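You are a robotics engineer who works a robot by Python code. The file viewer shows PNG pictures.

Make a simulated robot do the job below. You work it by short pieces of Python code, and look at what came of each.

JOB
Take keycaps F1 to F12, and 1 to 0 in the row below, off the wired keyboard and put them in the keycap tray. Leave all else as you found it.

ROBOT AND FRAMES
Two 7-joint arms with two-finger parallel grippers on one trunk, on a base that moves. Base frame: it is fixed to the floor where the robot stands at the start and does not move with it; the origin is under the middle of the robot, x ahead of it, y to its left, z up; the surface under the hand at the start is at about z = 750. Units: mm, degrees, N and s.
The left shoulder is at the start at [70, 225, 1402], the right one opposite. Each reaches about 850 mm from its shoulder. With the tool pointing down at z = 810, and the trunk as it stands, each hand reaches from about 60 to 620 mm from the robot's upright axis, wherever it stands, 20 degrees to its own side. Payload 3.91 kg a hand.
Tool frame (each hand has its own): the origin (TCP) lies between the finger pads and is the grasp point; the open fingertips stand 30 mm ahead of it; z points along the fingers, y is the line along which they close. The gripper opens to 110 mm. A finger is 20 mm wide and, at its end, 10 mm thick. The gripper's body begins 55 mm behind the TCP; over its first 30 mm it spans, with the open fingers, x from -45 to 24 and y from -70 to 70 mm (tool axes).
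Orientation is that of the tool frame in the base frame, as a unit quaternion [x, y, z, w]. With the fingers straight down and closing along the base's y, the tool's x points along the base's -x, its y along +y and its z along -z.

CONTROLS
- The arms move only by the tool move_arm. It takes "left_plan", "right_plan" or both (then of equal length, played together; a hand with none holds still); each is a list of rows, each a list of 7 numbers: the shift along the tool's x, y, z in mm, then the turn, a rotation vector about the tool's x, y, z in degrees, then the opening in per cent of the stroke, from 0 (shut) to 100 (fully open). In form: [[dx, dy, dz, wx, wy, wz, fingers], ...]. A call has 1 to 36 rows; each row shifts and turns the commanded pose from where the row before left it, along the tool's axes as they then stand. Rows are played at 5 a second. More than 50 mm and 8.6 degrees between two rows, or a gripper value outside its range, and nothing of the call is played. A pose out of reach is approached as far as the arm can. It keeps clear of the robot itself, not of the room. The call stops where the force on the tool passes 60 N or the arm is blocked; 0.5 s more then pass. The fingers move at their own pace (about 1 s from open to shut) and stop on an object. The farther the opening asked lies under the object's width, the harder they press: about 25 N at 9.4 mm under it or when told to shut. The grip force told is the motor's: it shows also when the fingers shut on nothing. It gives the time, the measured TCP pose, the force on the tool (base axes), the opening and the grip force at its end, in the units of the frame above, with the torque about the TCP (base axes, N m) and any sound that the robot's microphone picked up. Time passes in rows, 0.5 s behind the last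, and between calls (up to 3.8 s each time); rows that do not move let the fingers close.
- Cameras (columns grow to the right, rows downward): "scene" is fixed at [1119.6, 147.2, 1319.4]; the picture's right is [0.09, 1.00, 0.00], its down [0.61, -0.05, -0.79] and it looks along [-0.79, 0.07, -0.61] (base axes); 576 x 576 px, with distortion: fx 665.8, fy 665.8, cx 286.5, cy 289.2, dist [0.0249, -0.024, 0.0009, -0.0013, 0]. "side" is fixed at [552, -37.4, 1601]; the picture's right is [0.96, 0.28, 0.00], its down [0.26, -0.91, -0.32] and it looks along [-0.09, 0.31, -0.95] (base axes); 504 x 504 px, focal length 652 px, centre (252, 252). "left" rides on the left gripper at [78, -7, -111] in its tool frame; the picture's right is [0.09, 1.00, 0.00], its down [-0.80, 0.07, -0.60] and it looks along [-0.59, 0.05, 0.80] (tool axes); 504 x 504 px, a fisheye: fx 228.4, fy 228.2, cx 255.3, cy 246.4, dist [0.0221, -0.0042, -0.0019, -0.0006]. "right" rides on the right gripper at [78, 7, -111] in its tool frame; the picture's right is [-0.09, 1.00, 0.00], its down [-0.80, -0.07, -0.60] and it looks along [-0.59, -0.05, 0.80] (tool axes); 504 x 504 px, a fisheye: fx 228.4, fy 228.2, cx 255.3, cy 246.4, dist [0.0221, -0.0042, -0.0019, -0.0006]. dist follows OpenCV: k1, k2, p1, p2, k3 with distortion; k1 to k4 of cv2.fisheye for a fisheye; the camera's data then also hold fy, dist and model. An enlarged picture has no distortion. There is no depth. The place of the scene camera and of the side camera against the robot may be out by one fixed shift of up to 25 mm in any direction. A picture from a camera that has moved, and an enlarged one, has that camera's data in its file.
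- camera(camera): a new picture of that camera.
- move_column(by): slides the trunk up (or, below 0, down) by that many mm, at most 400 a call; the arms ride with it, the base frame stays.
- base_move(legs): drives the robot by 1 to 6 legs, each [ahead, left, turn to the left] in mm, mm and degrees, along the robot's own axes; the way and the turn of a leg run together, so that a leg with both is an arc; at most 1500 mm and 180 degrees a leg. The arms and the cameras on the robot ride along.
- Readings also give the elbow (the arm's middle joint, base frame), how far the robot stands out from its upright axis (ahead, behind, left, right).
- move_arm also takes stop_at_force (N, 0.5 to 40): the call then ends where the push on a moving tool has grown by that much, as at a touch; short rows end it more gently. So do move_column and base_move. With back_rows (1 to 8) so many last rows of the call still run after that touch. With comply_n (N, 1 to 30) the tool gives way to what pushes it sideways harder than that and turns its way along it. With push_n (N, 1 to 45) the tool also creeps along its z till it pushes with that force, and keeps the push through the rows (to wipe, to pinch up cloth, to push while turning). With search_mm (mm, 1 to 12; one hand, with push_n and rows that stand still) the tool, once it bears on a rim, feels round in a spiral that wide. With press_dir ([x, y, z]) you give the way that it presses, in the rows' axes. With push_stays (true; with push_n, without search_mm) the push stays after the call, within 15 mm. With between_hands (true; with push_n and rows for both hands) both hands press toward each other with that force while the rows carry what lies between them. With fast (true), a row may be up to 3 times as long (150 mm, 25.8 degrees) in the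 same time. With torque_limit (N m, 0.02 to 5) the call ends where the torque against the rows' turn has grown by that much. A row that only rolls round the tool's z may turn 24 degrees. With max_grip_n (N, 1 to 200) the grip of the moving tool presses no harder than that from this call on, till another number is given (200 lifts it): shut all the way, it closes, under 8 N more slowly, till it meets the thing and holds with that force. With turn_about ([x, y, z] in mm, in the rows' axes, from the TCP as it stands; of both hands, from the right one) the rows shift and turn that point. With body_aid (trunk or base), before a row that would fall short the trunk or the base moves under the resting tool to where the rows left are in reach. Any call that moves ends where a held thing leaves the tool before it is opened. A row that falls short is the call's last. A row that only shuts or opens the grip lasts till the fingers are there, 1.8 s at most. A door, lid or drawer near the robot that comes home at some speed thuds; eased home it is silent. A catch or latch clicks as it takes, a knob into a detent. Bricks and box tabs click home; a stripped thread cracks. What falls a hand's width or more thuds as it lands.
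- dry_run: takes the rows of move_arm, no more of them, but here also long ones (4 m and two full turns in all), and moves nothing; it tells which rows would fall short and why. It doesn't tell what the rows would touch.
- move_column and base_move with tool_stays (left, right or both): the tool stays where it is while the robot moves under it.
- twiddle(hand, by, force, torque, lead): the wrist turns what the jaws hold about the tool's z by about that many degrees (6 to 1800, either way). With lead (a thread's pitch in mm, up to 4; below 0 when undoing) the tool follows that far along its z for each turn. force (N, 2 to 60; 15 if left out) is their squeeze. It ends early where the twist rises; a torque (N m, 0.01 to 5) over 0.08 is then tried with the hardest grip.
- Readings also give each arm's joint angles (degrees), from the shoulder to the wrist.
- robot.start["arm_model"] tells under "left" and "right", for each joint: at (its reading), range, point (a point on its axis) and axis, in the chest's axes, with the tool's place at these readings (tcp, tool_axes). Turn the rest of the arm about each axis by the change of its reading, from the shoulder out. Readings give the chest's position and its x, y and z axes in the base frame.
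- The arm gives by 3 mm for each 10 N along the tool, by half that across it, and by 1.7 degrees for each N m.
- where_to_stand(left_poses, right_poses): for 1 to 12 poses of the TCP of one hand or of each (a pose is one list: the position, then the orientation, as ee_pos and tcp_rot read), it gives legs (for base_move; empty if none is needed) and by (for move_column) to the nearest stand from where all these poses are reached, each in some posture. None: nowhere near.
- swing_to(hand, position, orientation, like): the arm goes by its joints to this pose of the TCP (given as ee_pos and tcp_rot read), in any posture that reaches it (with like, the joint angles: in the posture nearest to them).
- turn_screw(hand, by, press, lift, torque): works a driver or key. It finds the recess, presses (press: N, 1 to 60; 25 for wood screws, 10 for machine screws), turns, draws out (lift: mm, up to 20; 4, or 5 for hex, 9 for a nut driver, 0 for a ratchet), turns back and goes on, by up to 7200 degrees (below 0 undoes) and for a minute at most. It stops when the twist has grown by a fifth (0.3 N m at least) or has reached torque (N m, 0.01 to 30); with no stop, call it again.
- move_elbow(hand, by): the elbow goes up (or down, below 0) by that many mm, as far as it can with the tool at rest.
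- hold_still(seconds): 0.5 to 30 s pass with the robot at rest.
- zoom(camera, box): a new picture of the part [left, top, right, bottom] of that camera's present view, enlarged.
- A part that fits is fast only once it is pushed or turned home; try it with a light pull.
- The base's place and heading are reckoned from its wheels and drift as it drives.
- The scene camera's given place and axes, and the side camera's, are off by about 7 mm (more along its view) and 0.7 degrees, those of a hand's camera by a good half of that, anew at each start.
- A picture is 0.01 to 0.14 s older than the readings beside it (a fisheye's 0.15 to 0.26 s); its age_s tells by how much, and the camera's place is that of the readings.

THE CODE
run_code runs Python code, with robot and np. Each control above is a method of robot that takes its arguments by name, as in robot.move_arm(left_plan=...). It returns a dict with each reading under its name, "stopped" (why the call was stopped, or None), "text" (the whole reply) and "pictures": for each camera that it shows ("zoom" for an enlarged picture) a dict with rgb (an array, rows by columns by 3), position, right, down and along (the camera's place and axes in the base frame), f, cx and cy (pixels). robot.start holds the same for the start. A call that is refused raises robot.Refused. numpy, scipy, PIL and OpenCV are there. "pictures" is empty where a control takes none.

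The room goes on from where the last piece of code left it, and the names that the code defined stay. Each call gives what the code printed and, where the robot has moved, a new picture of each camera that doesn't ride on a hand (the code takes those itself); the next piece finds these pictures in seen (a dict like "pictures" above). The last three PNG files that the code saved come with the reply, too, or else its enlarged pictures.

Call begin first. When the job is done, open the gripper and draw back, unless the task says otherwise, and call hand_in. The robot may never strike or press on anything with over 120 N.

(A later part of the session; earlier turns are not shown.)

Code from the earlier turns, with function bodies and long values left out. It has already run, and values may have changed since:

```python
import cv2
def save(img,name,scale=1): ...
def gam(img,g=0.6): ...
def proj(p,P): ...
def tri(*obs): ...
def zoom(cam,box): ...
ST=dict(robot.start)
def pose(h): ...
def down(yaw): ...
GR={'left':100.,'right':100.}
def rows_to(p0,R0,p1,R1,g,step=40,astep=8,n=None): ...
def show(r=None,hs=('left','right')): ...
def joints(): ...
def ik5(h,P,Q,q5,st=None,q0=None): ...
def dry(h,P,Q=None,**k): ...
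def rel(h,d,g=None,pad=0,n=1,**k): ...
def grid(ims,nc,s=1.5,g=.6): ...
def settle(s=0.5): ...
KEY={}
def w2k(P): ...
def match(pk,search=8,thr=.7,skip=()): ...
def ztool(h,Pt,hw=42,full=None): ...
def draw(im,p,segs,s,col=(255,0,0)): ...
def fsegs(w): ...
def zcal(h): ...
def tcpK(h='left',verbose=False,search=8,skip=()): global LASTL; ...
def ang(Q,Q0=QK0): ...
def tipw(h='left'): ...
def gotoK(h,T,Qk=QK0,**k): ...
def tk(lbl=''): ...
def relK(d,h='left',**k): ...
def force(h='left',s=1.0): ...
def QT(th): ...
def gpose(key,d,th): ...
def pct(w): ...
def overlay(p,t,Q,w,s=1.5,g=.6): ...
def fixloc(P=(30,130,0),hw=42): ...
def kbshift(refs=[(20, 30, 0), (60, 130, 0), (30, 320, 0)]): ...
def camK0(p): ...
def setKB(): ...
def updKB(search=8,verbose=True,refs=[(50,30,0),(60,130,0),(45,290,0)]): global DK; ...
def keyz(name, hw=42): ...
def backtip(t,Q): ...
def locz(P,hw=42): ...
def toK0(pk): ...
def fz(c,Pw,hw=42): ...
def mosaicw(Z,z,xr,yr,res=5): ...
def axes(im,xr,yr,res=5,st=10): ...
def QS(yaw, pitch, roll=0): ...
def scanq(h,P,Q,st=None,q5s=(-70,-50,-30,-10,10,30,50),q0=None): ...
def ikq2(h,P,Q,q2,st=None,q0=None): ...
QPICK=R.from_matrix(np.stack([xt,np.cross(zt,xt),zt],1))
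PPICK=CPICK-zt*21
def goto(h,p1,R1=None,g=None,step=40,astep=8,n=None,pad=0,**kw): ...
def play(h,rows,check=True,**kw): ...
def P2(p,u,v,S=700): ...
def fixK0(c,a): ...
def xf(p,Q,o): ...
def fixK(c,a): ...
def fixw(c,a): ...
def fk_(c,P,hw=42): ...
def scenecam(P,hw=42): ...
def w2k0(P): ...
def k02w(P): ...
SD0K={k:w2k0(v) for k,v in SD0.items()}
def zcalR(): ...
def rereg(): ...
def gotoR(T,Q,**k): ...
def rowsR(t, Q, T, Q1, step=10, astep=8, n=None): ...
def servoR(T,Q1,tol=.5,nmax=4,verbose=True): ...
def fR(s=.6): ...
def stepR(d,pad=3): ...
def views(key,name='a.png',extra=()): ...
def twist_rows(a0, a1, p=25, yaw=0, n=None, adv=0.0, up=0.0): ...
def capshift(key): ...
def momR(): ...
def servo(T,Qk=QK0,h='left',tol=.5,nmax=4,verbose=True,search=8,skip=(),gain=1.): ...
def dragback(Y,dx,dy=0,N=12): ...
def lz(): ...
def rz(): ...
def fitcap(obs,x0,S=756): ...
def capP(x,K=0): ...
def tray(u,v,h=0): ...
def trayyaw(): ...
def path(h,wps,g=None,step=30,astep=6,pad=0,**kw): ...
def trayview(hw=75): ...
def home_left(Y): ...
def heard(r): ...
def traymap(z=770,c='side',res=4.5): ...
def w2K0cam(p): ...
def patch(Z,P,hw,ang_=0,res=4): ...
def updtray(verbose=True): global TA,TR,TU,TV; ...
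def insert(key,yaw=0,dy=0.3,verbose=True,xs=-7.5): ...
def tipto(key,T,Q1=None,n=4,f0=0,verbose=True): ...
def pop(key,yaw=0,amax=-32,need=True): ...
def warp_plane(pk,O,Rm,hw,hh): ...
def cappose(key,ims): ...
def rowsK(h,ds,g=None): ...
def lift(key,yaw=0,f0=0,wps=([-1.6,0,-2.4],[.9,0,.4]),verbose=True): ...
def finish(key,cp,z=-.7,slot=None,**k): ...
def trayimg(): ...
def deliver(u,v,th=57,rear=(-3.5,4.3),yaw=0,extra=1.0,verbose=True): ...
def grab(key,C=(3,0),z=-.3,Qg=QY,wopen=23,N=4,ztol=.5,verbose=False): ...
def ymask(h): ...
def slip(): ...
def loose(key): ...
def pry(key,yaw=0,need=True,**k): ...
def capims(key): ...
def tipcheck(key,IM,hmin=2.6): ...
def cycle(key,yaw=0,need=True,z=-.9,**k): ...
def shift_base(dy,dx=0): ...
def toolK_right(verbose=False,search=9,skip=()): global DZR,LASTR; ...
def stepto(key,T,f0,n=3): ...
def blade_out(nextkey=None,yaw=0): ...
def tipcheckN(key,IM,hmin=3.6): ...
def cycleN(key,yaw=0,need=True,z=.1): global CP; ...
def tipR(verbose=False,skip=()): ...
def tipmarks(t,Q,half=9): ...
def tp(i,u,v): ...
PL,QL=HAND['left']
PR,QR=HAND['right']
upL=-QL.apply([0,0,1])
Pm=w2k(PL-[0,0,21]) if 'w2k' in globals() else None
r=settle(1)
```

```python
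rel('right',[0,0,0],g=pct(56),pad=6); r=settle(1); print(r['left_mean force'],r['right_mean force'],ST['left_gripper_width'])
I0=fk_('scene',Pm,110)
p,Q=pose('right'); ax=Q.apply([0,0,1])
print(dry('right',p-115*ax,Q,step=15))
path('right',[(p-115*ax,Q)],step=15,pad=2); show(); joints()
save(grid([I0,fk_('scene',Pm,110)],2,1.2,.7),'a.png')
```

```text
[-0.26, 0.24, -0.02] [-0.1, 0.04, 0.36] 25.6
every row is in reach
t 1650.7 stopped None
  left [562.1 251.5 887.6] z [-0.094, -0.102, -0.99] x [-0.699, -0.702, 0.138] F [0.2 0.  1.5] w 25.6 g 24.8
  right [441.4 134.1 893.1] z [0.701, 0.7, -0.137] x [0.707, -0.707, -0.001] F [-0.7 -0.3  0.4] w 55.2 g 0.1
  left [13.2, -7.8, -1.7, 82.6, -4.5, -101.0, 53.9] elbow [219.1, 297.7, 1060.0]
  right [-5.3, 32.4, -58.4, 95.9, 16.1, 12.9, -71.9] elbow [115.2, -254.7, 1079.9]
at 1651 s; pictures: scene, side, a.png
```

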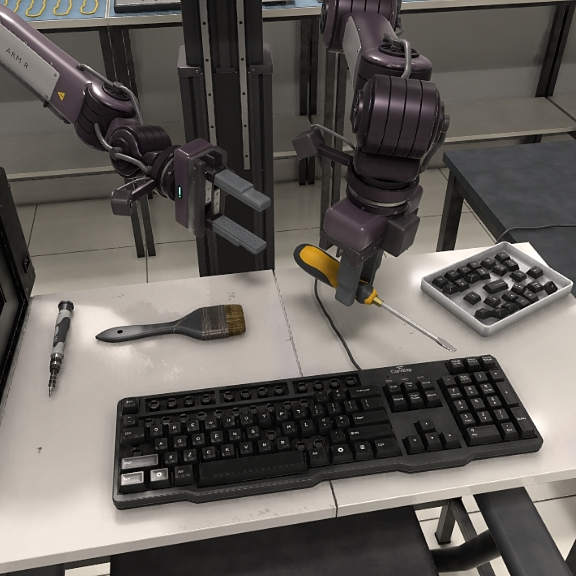

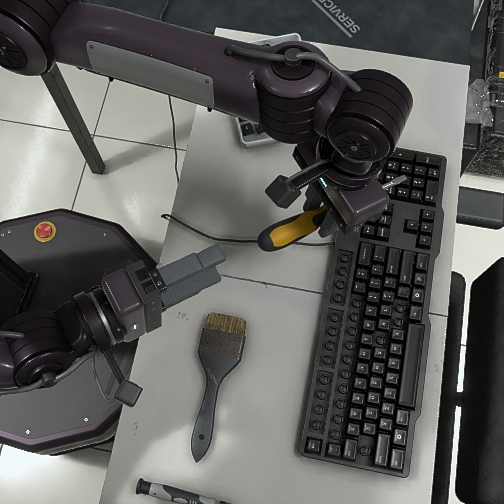

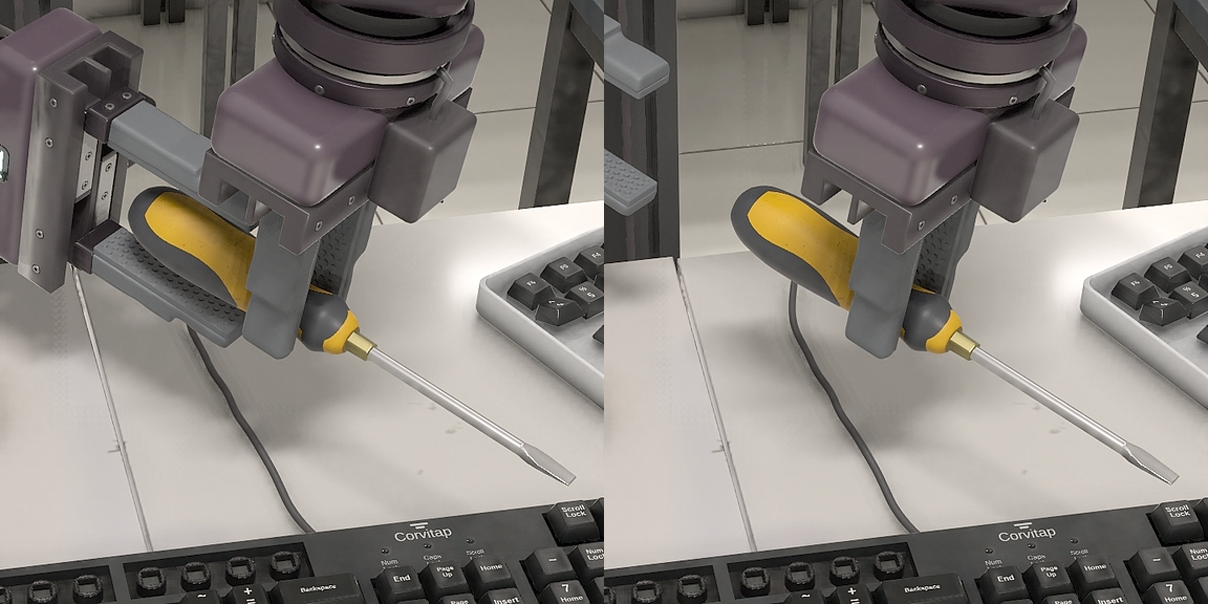

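```python
p,Q=pose('right'); path('right',[(p+[-15,-40,40],Q)],step=15,pad=1)
tipW,endW=k02w(SD0K['tip']),k02w(SD0K['end']); axW=(endW-tipW)/np.linalg.norm(endW-tipW)
print(axW,QPICK.apply([1,0,0]),QPICK.apply([0,0,1]))
PSET=tipW+130*axW-QPICK.apply([0,0,20.5]); print(PSET,PPICK)
print(dry('left',PSET+[0,0,75],QPICK,step=15,astep=6))
print(ik5('left',PSET+[0,0,75],QPICK,0))
save(grid([robot.start['pictures']['scene'],robot.start['pictures']['side']],2,1.5,.9),'a.png')
```

```text
[0.05 1.   0.05] [0.04 1.   0.05] [ 0.    0.05 -1.  ]
[545.53 321.02 782.98] [541.32 321.79 783.48]
left hand would fall short: row 9, 11, 12, 13, 14, 15, 16, 17, 18, 19, 20, 21, 22, 23 (row 9: the arm would meet the robot's body; short by 3.0 mm and 6.0 degrees; another posture of the arm reaches the last pose; with body_aid the robot looks for a place from which the rows are in reach)
(array([  6.6 ,   1.93,  -5.55,  86.89,  -0.  , -93.41, -86.8 ]), np.float64(1.5460891562372266e-26), array([ 186.4 ,  348.24, 1047.37]))
at 1653 s; pictures: scene, side, a.png
```

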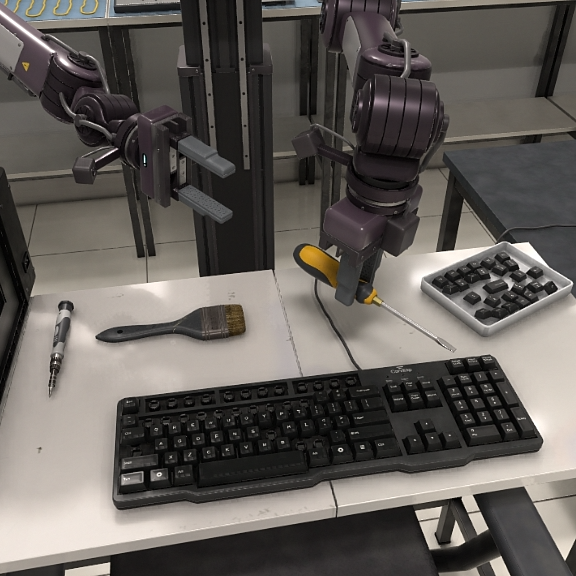

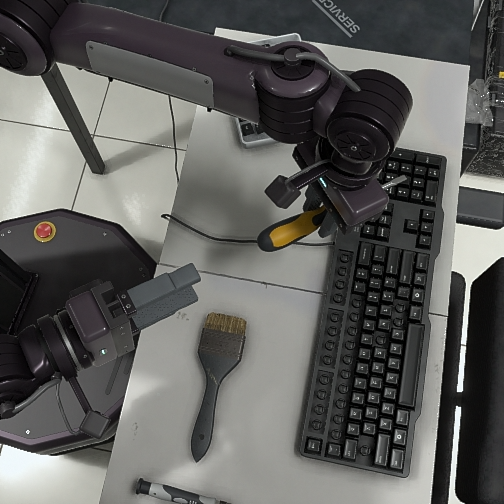

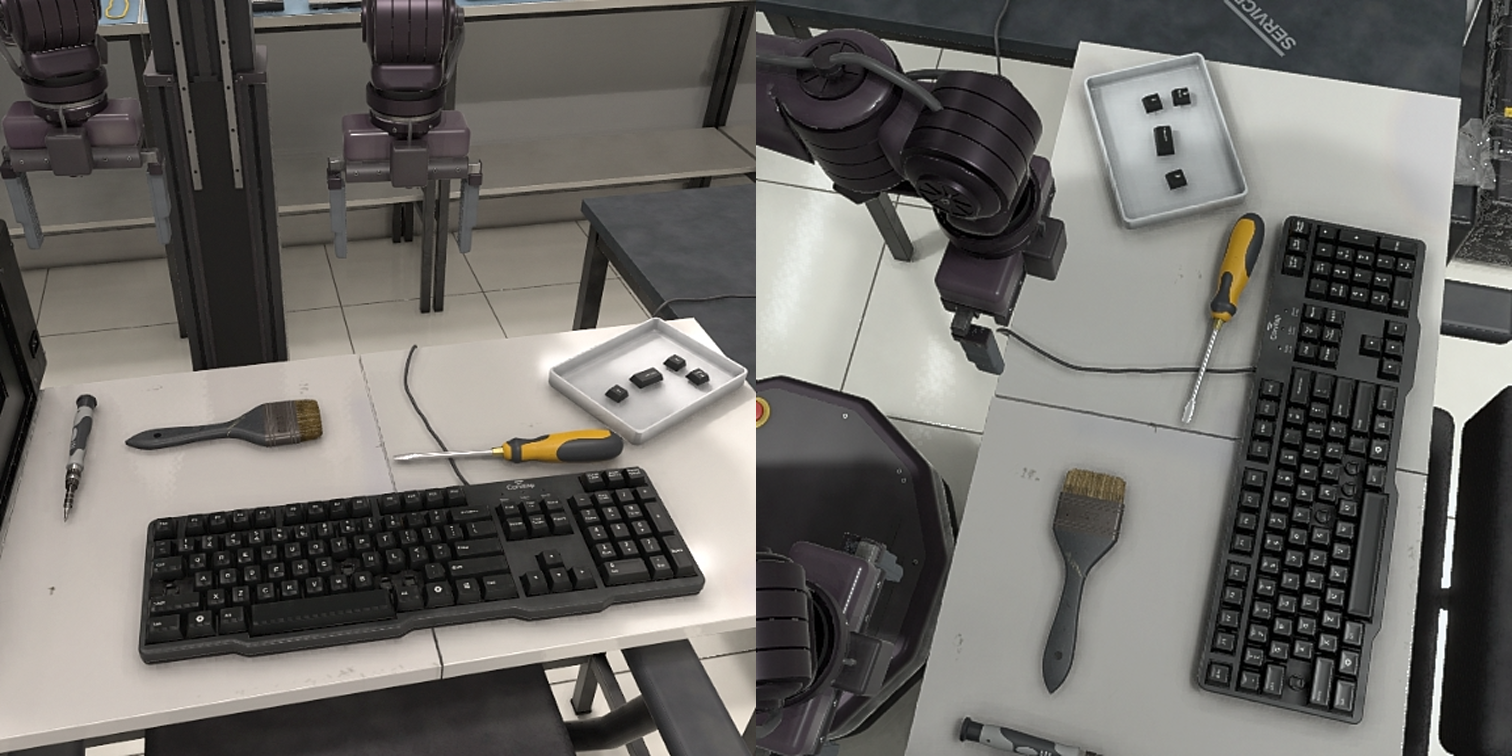

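```python
def drypath(h,wps,step=15,astep=6):
    p,Q=pose(h);rows=[]
    for P,Q1 in wps: rows+=rows_to(p,Q,P,Q1,GR[h],step,astep);p,Q=np.array(P,float),Q1
    return len(rows),robot.dry_run(**{h+'_plan':rows})['text'][:260]
for dx,z in ((15,860),(35,850),(55,850)):
    P1=np.array([PSET[0]+dx,PSET[1]-20,z])
    print(dx,z,ik5('left',P1,down(0),0)[0].round(0),drypath('left',[(P1,down(45)),(P1,down(-90))],step=20,astep=6.5))
```

```text
15 860 [ 10.  -1.  -5.  84.  -0. -93.   5.] (24, 'every row is in reach')
35 850 [ 14.  -1.  -4.  77.  -0. -91.   5.] (25, 'every row is in reach')
55 850 [ 18.  -1.  -4.  72.  -0. -89.   5.] (25, 'every row is in reach')
at 1653 s; pictures: scene, side
```

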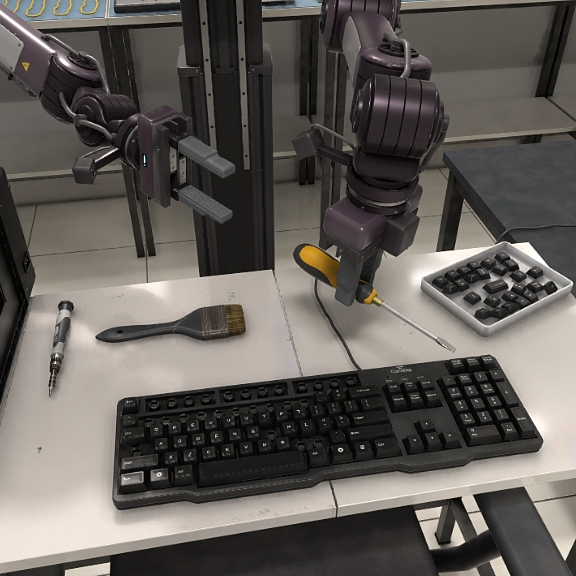

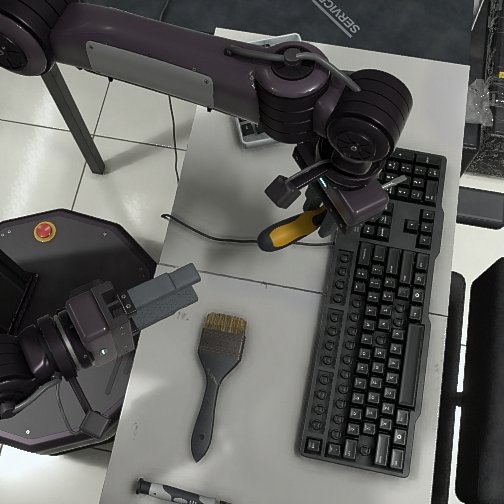

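```python
P1=np.array([PSET[0]+35,PSET[1]-20,850])
path('left',[(P1,down(45)),(P1,down(-90))],step=20,astep=6.5,pad=1)
path('left',[(PSET+[0,0,50],QPICK),(PSET+[0,0,20],QPICK)],step=12,astep=4,pad=3); show(); joints()
Pk=w2k((tipW+endW)/2)
ims=[]
for c in('scene','side'):
    pk=fk_(c,Pk,130); im=gam(pk['rgb'],.8).copy()
    for P in(tipW,endW):
        for dz,col in((0,(255,0,0)),(20,(0,0,255))):
            u,v=proj(pk,w2k(P+[0,0,dz]))[0]; cv2.circle(im,(int(round(u)),int(round(v))),3,col,-1)
    ims.append(cv2.resize(im,(850,850)))
save(np.hstack(ims),'a.png')
```

```text
t 1659.9 stopped None
  left [545.  319.8 802.9] z [-0.006, 0.044, -0.999] x [0.037, 0.998, 0.044] F [ 0.6 -0.1 -0.8] w 25.6 g 25.1
  right [429.2  94.3 930.2] z [0.701, 0.7, -0.137] x [0.707, -0.707, -0.001] F [-0.6  0.1 -0.3] w 55.2 g 0.1
  left [16.4, 11.3, -9.5, 68.5, -60.2, -77.3, -26.0] elbow [233.8, 398.7, 1066.5]
  right [-9.3, 42.5, -55.9, 107.3, 17.0, 10.9, -69.5] elbow [99.6, -299.3, 1114.8]
at 1660 s; pictures: scene, side, a.png
```

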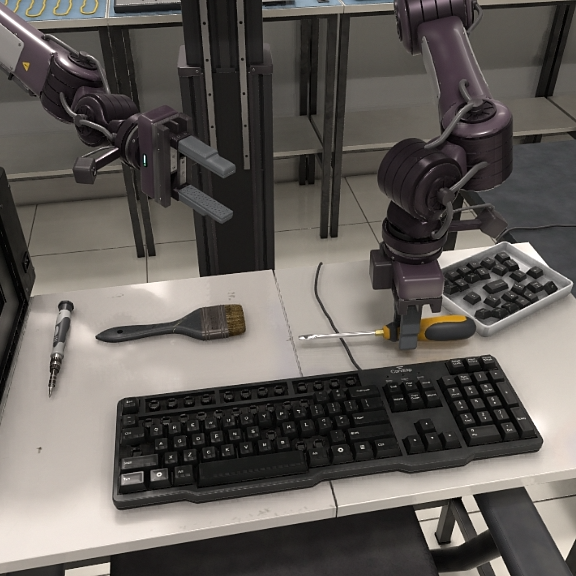

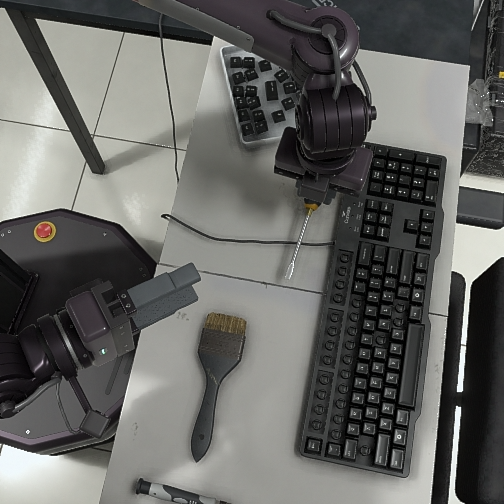

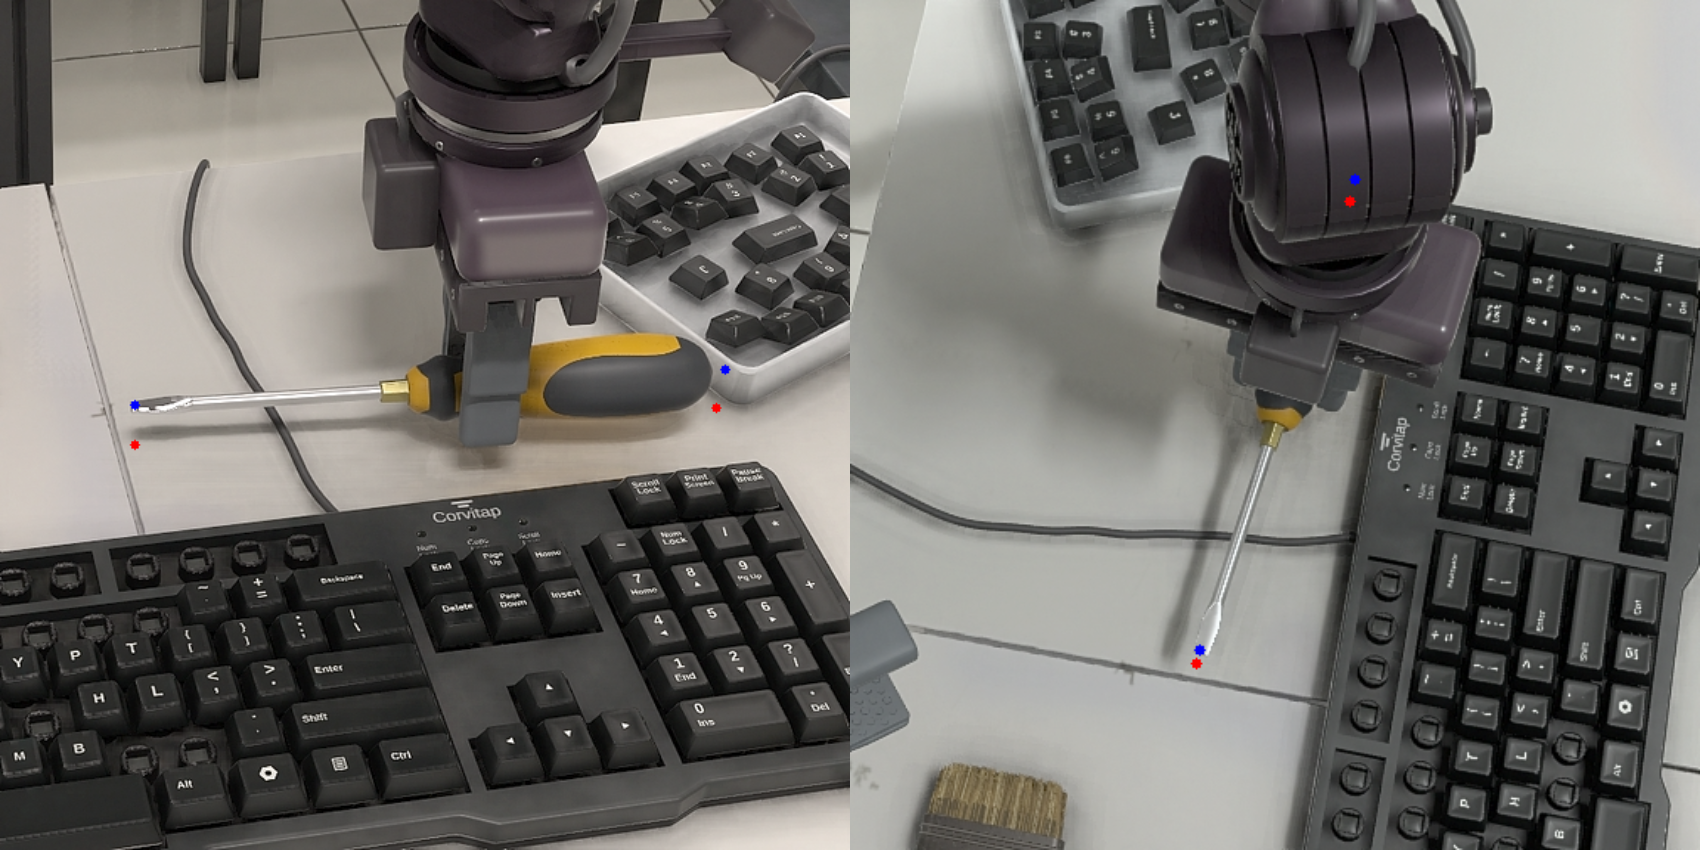

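```python
f0=force(s=1.)
rel('left',[0,0,-14],n=4,pad=2)
for i in range(8):
    rel('left',[0,0,-1.5],n=2,pad=2); f=force(s=.8)-f0; print(pose('left')[0],f)
    if f[2]>1.6: break
save(grid([fk_('scene',Pk,125)],1,1.6,.8),'a.png')
```

```text
[544.9 319.6 786.6] [ 0.15  0.02 -0.31]
[545.3 320.7 788.4] [ 0.44 -0.02  0.02]
[544.6 319.2 784.8] [ 0.2   0.04 -0.43]
[545.6 319.9 783.1] [ 0.33 -0.09  0.13]
[545.7 319.7 782.9] [ 0.46 -0.56  1.15]
[545.6 319.7 782.8] [-1.06  0.26  7.03]
at 1672 s; pictures: scene, side, a.png
```

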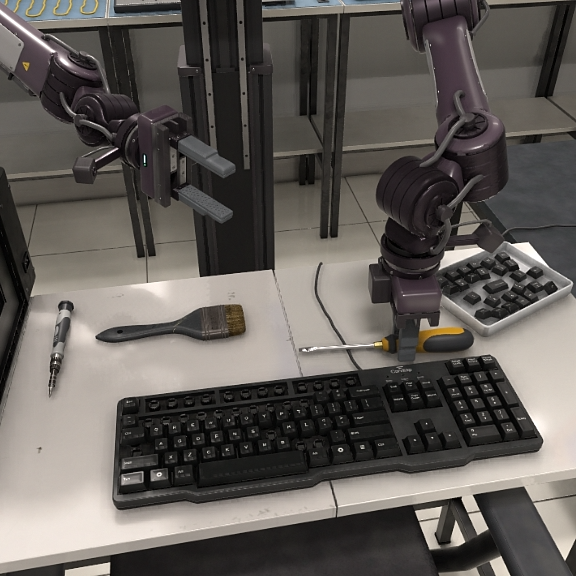

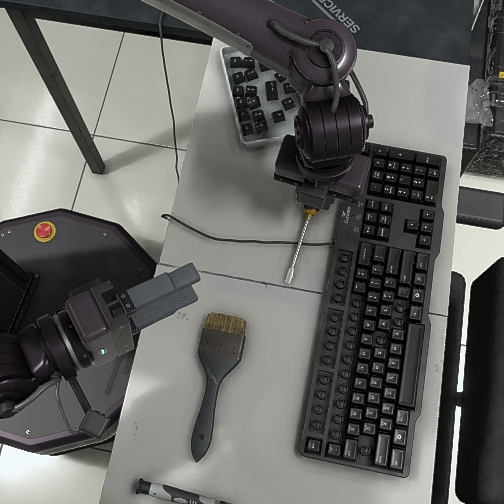

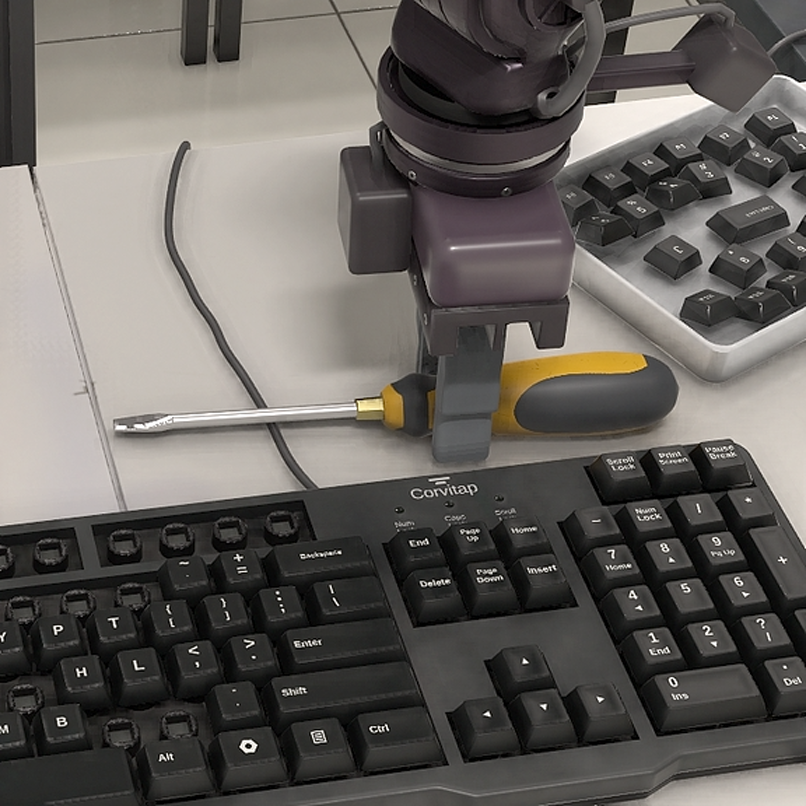

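```python
rel('left',[0,0,1.5],n=2,pad=2); print(force(s=.6)-f0)
rel('left',[0,0,0],g=pct(31),pad=5); settle(1.5)
rel('left',[0,0,0],g=pct(40),pad=4); settle(1.5); I0=fk_('scene',Pk,125)
rel('left',[0,0,70],n=7,pad=2); settle(2); show()
save(grid([I0,fk_('scene',Pk,125)],2,1.4,.8),'a.png')
```

```text
[ 1.61 -0.15  3.61]
t 1684.6 stopped None
  left [545.5 321.7 851.7] z [-0.002, 0.045, -0.999] x [0.037, 0.998, 0.045] F [1.  0.5 0. ] w 39.7 g 0.1
  right [429.3  94.2 930.1] z [0.701, 0.7, -0.137] x [0.707, -0.707, -0.001] F [-0.3  0.2 -0.3] w 55.2 g 0.1
at 1685 s; pictures: scene, side, a.png
```

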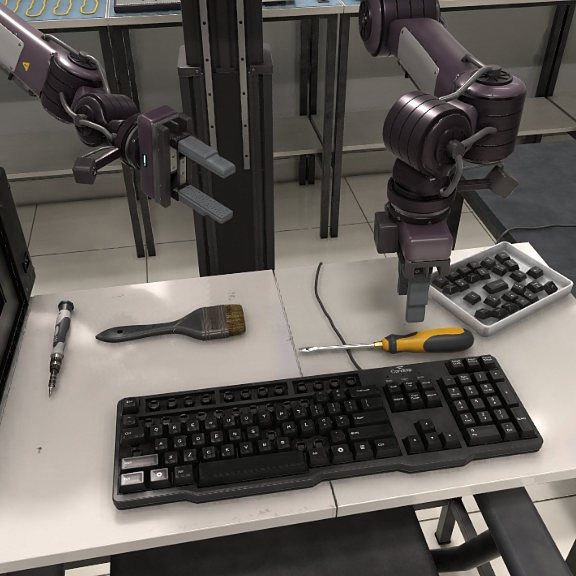

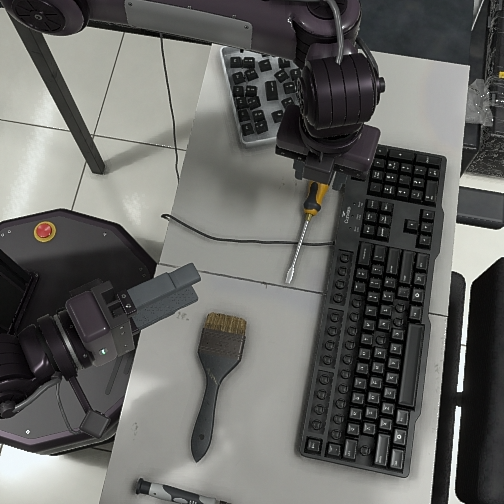

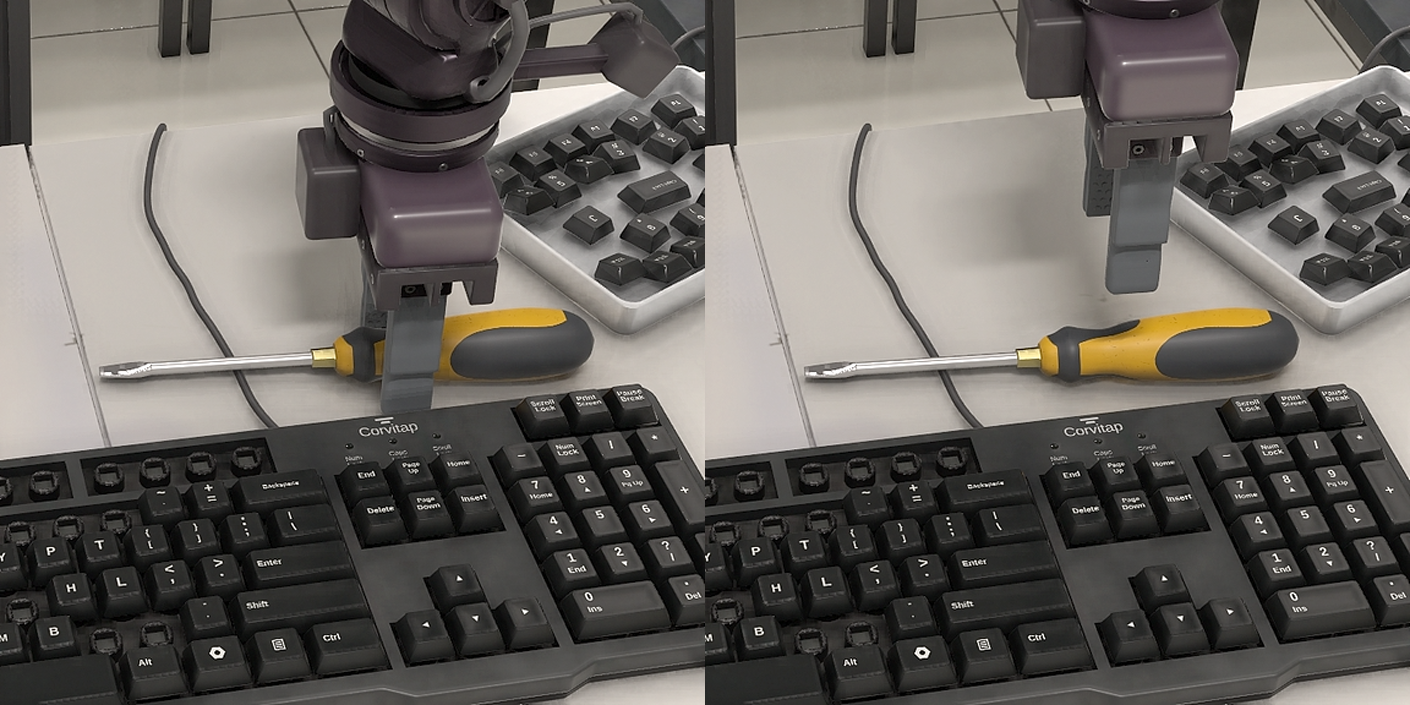

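```python
p,Q=pose('left')
print(drypath('left',[(p+[-20,-20,50],Q),(np.array([400,270,930.]),down(-70))]))
path('left',[(p+[-20,-20,50],Q),(np.array([400,270,930.]),down(-70))],step=25,g=100,pad=2)
p,Q=pose('right'); path('right',[(p+[-40,-20,20],Q)],step=15,g=100,pad=4)
show(); joints()
now={c:robot.camera(camera=c)['pictures'][c] for c in('scene','side')}
rows=[np.hstack([cv2.resize(P[c]['rgb'],(860,860),interpolation=cv2.INTER_CUBIC) for P in (robot.start['pictures'],now)]) for c in('scene','side')]
save(np.vstack(rows),'a.png')
```

```text
(13, 'every row is in reach')
t 1689.8 stopped None
  left [399.4 268.5 930.8] z [-0.005, -0.004, -1.0] x [-0.344, 0.939, -0.002] F [-0.1  0.3 -1.1] w 109.9 g 0.1
  right [387.3  75.1 952. ] z [0.701, 0.701, -0.133] x [0.707, -0.707, 0.0] F [ 0.3 -0.3  0.4] w 109.5 g 0.1
  left [-18.8, 1.4, -10.9, 122.9, -7.8, -104.4, -51.3] elbow [53.5, 345.9, 1052.2]
  right [-15.7, 49.5, -55.9, 115.2, 21.2, 11.9, -70.9] elbow [80.2, -323.3, 1139.5]
at 1690 s; pictures: scene, side, a.png
```

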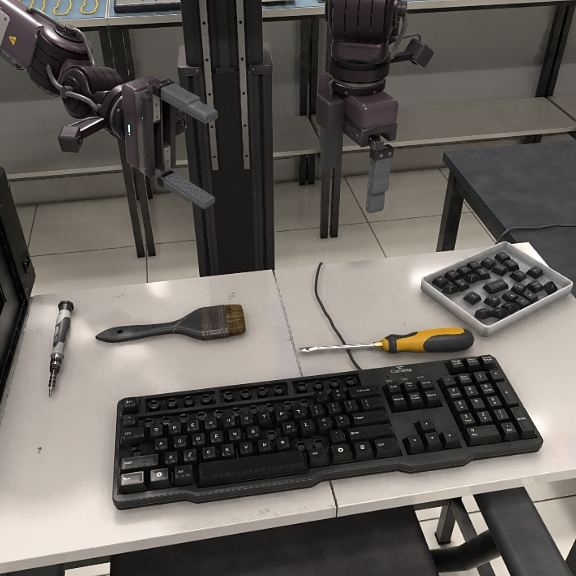

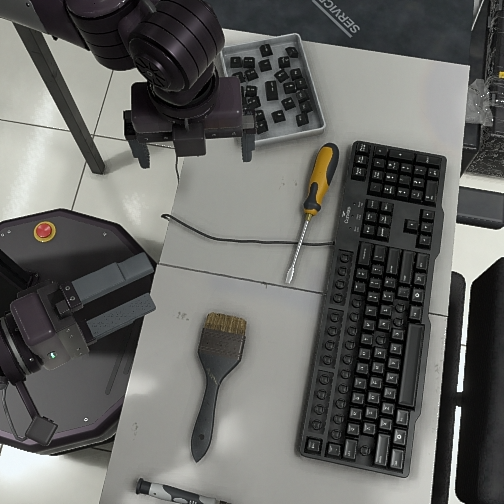

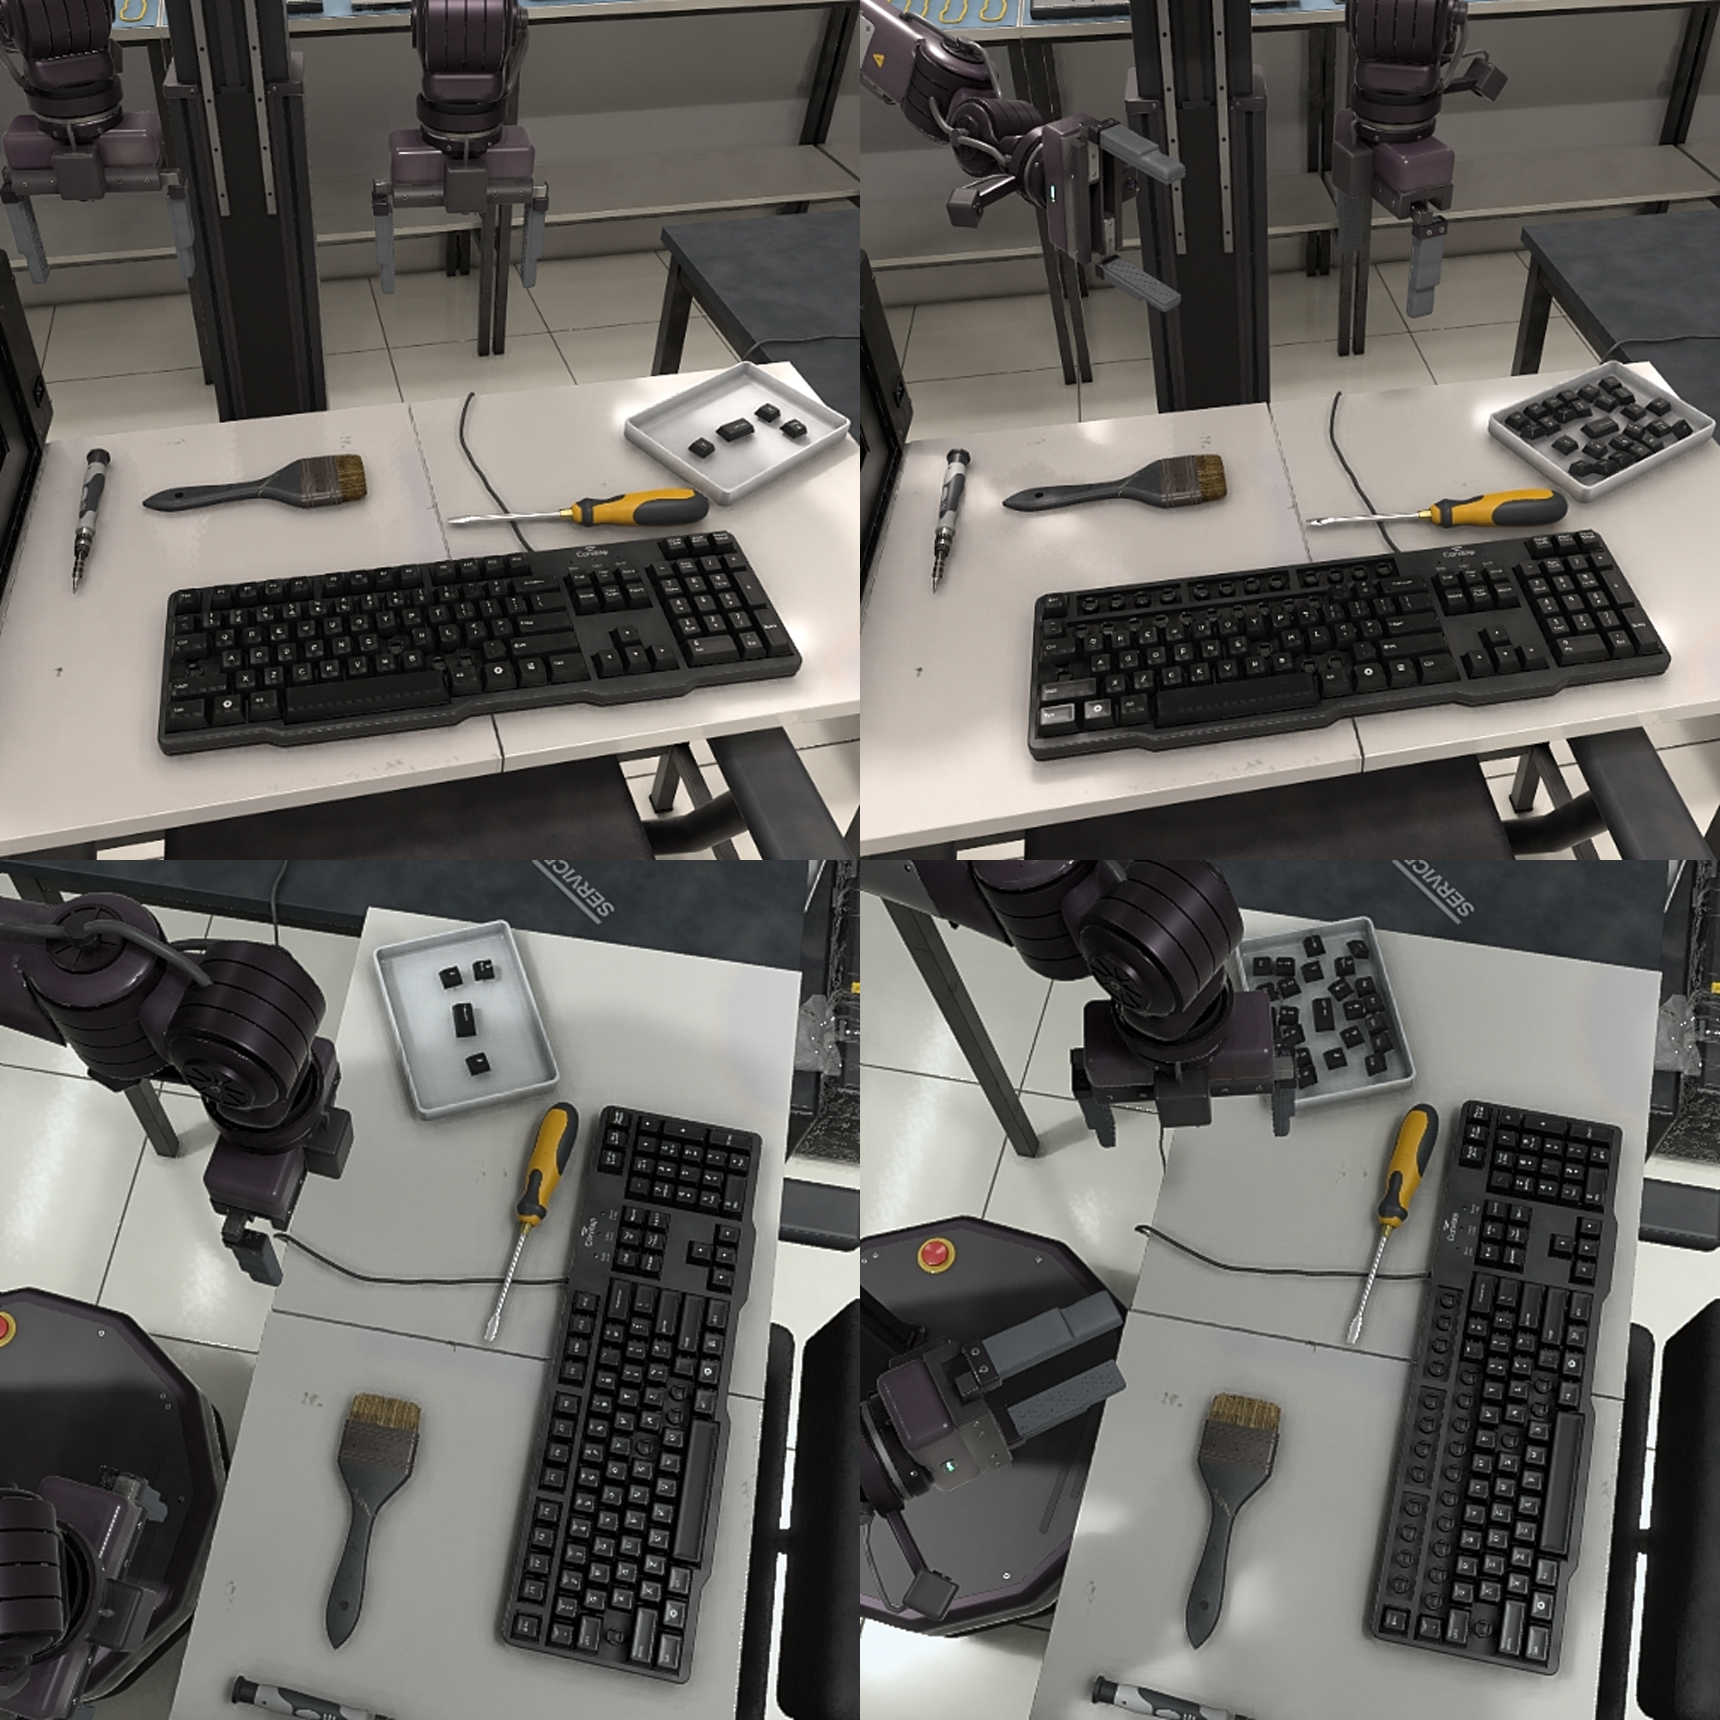

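```python
r=settle(3)
updKB(); updtray()
print({k:capshift(k) if k in KEY else None for k in ('Esc','-','~','=','Bk') if k in KEY})
pk=fz('scene',tray(82,59,5),72); save(cv2.resize(gam(pk['rgb'],.7),(1300,1300),interpolation=cv2.INTER_CUBIC),'a.png')
ims=[fk_('scene',np.array([25.,Y,0]),52) for Y in (45,140,235)]
save(grid(ims,3,1.2,.6),'b.png')
# all remaining legends: shift from their seats
sh={}
for P in [(30,30,0),(30,130,0),(30,220,0),(70,60,0),(70,170,0),(45,290,0)]:
    o={c:{a[0]:(pk,a) for pk in [fk_(c,np.array(P,float),55)] for a in match(pk,4,thr=.6)} for c in('side','scene')}
    for n in o['side'].keys()&o['scene'].keys():
        X,e=tri((o['side'][n][0],*o['side'][n][1][2]),(o['scene'][n][0],*o['scene'][n][1][2])); sh[n]=round(float(np.linalg.norm(X-o['side'][n][1][1])),2)
print(len(sh),sorted(sh.items(),key=lambda a:-a[1]))
```

```text
kb: n 32 res 0.02 step [-0.04 -0.   -0.01] total [4.62 5.   1.05]
  tray [-1.89  5.04 -2.22] res 0.7 {'J': 0.85, 'Caps': 0.95, 'I': 0.85, '3': 0.88}
{}
45 [('\\', 0.16), ('N', 0.14), ('Y', 0.12), ('M', 0.12), ('W', 0.11), ('Bk', 0.11), ('Q', 0.1), ('S', 0.1), ('O', 0.1), ('H', 0.1), ('P', 0.1), ('=', 0.1), ('E', 0.09), ('R', 0.09), ('G', 0.09), ('K', 0.09), ('U', 0.09), ('L', 0.09), ('Home', 0.09), ('Ctrl', 0.08), ('X', 0.08), ('T', 0.08), ('B', 0.08), ('V', 0.08), ('~', 0.08), ('<', 0.08), ('Enter', 0.08), ('-', 0.07), ('Esc', 0.07), ('D', 0.07), ('C', 0.07), ('Sh', 0.07), ('A', 0.07), ('Fl', 0.07), (';', 0.07), ('ShR', 0.07), ('[', 0.07), ('PgDn', 0.07), ('End', 0.07), ('Del', 0.07), ('Ins', 0.07), ('Z', 0.06), (']', 0.06), ('>', 0.06), ('PgUp', 0.06)]
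at 1693 s; pictures: scene, side, a.png, b.png
```

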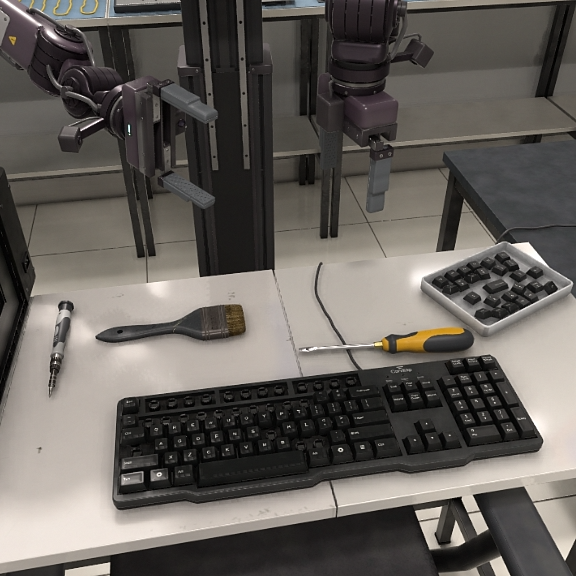

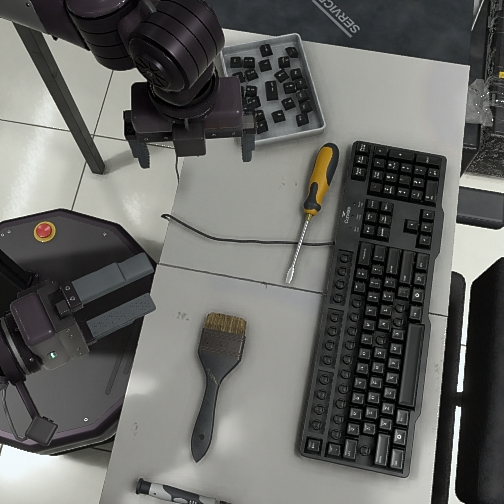

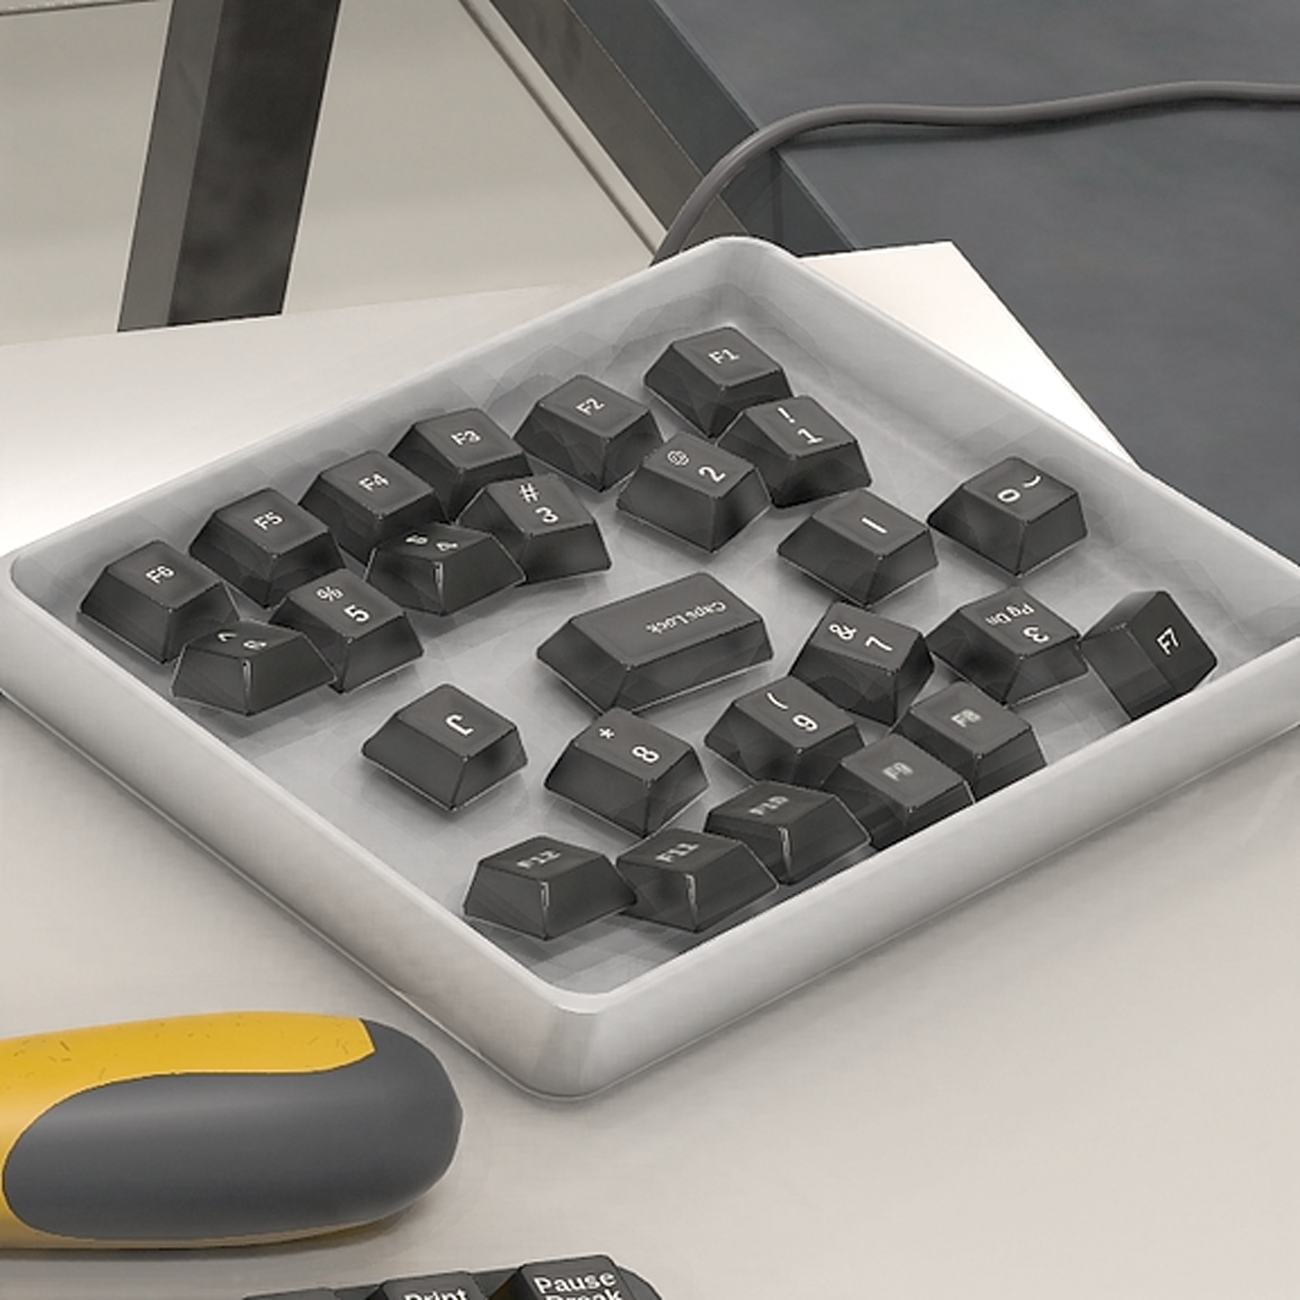

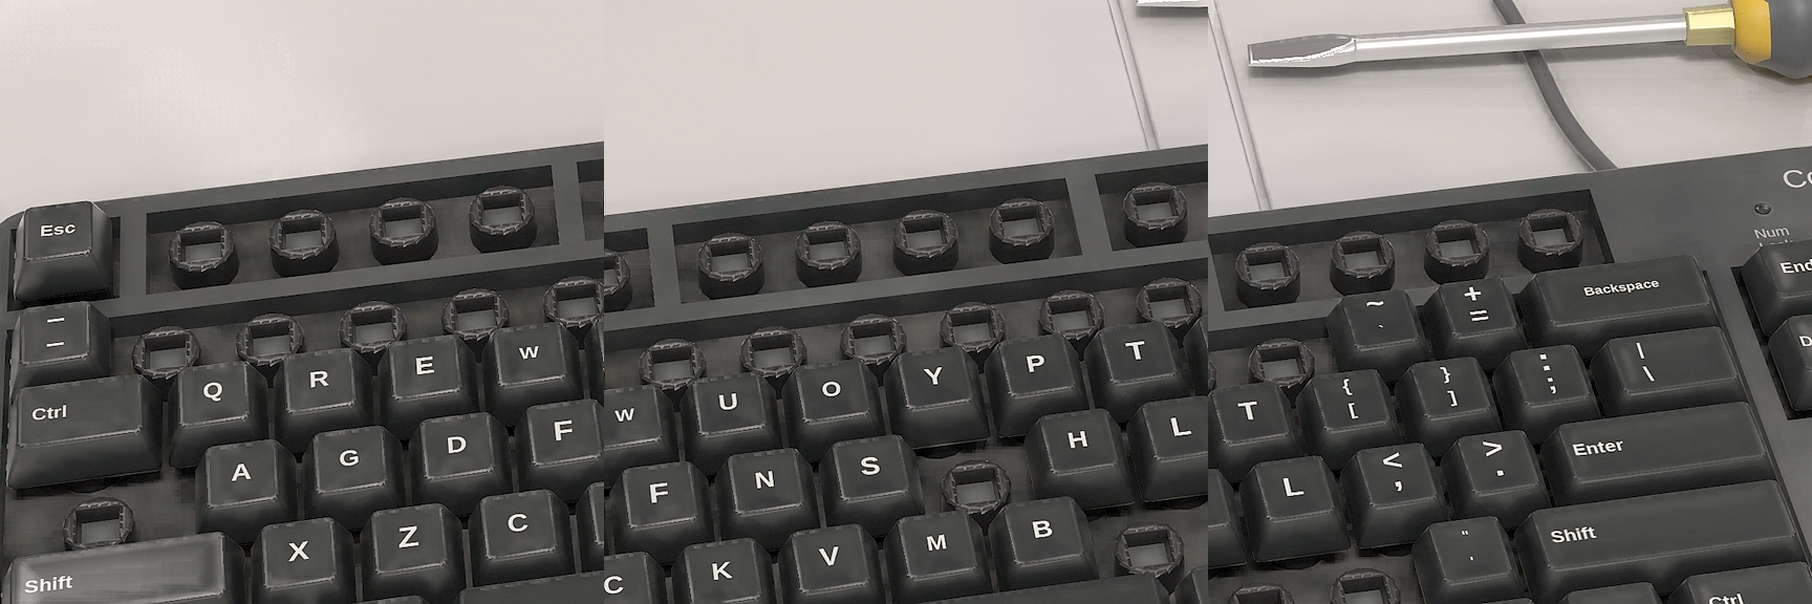

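Request:
hand_in()

```text
Handed in.
```

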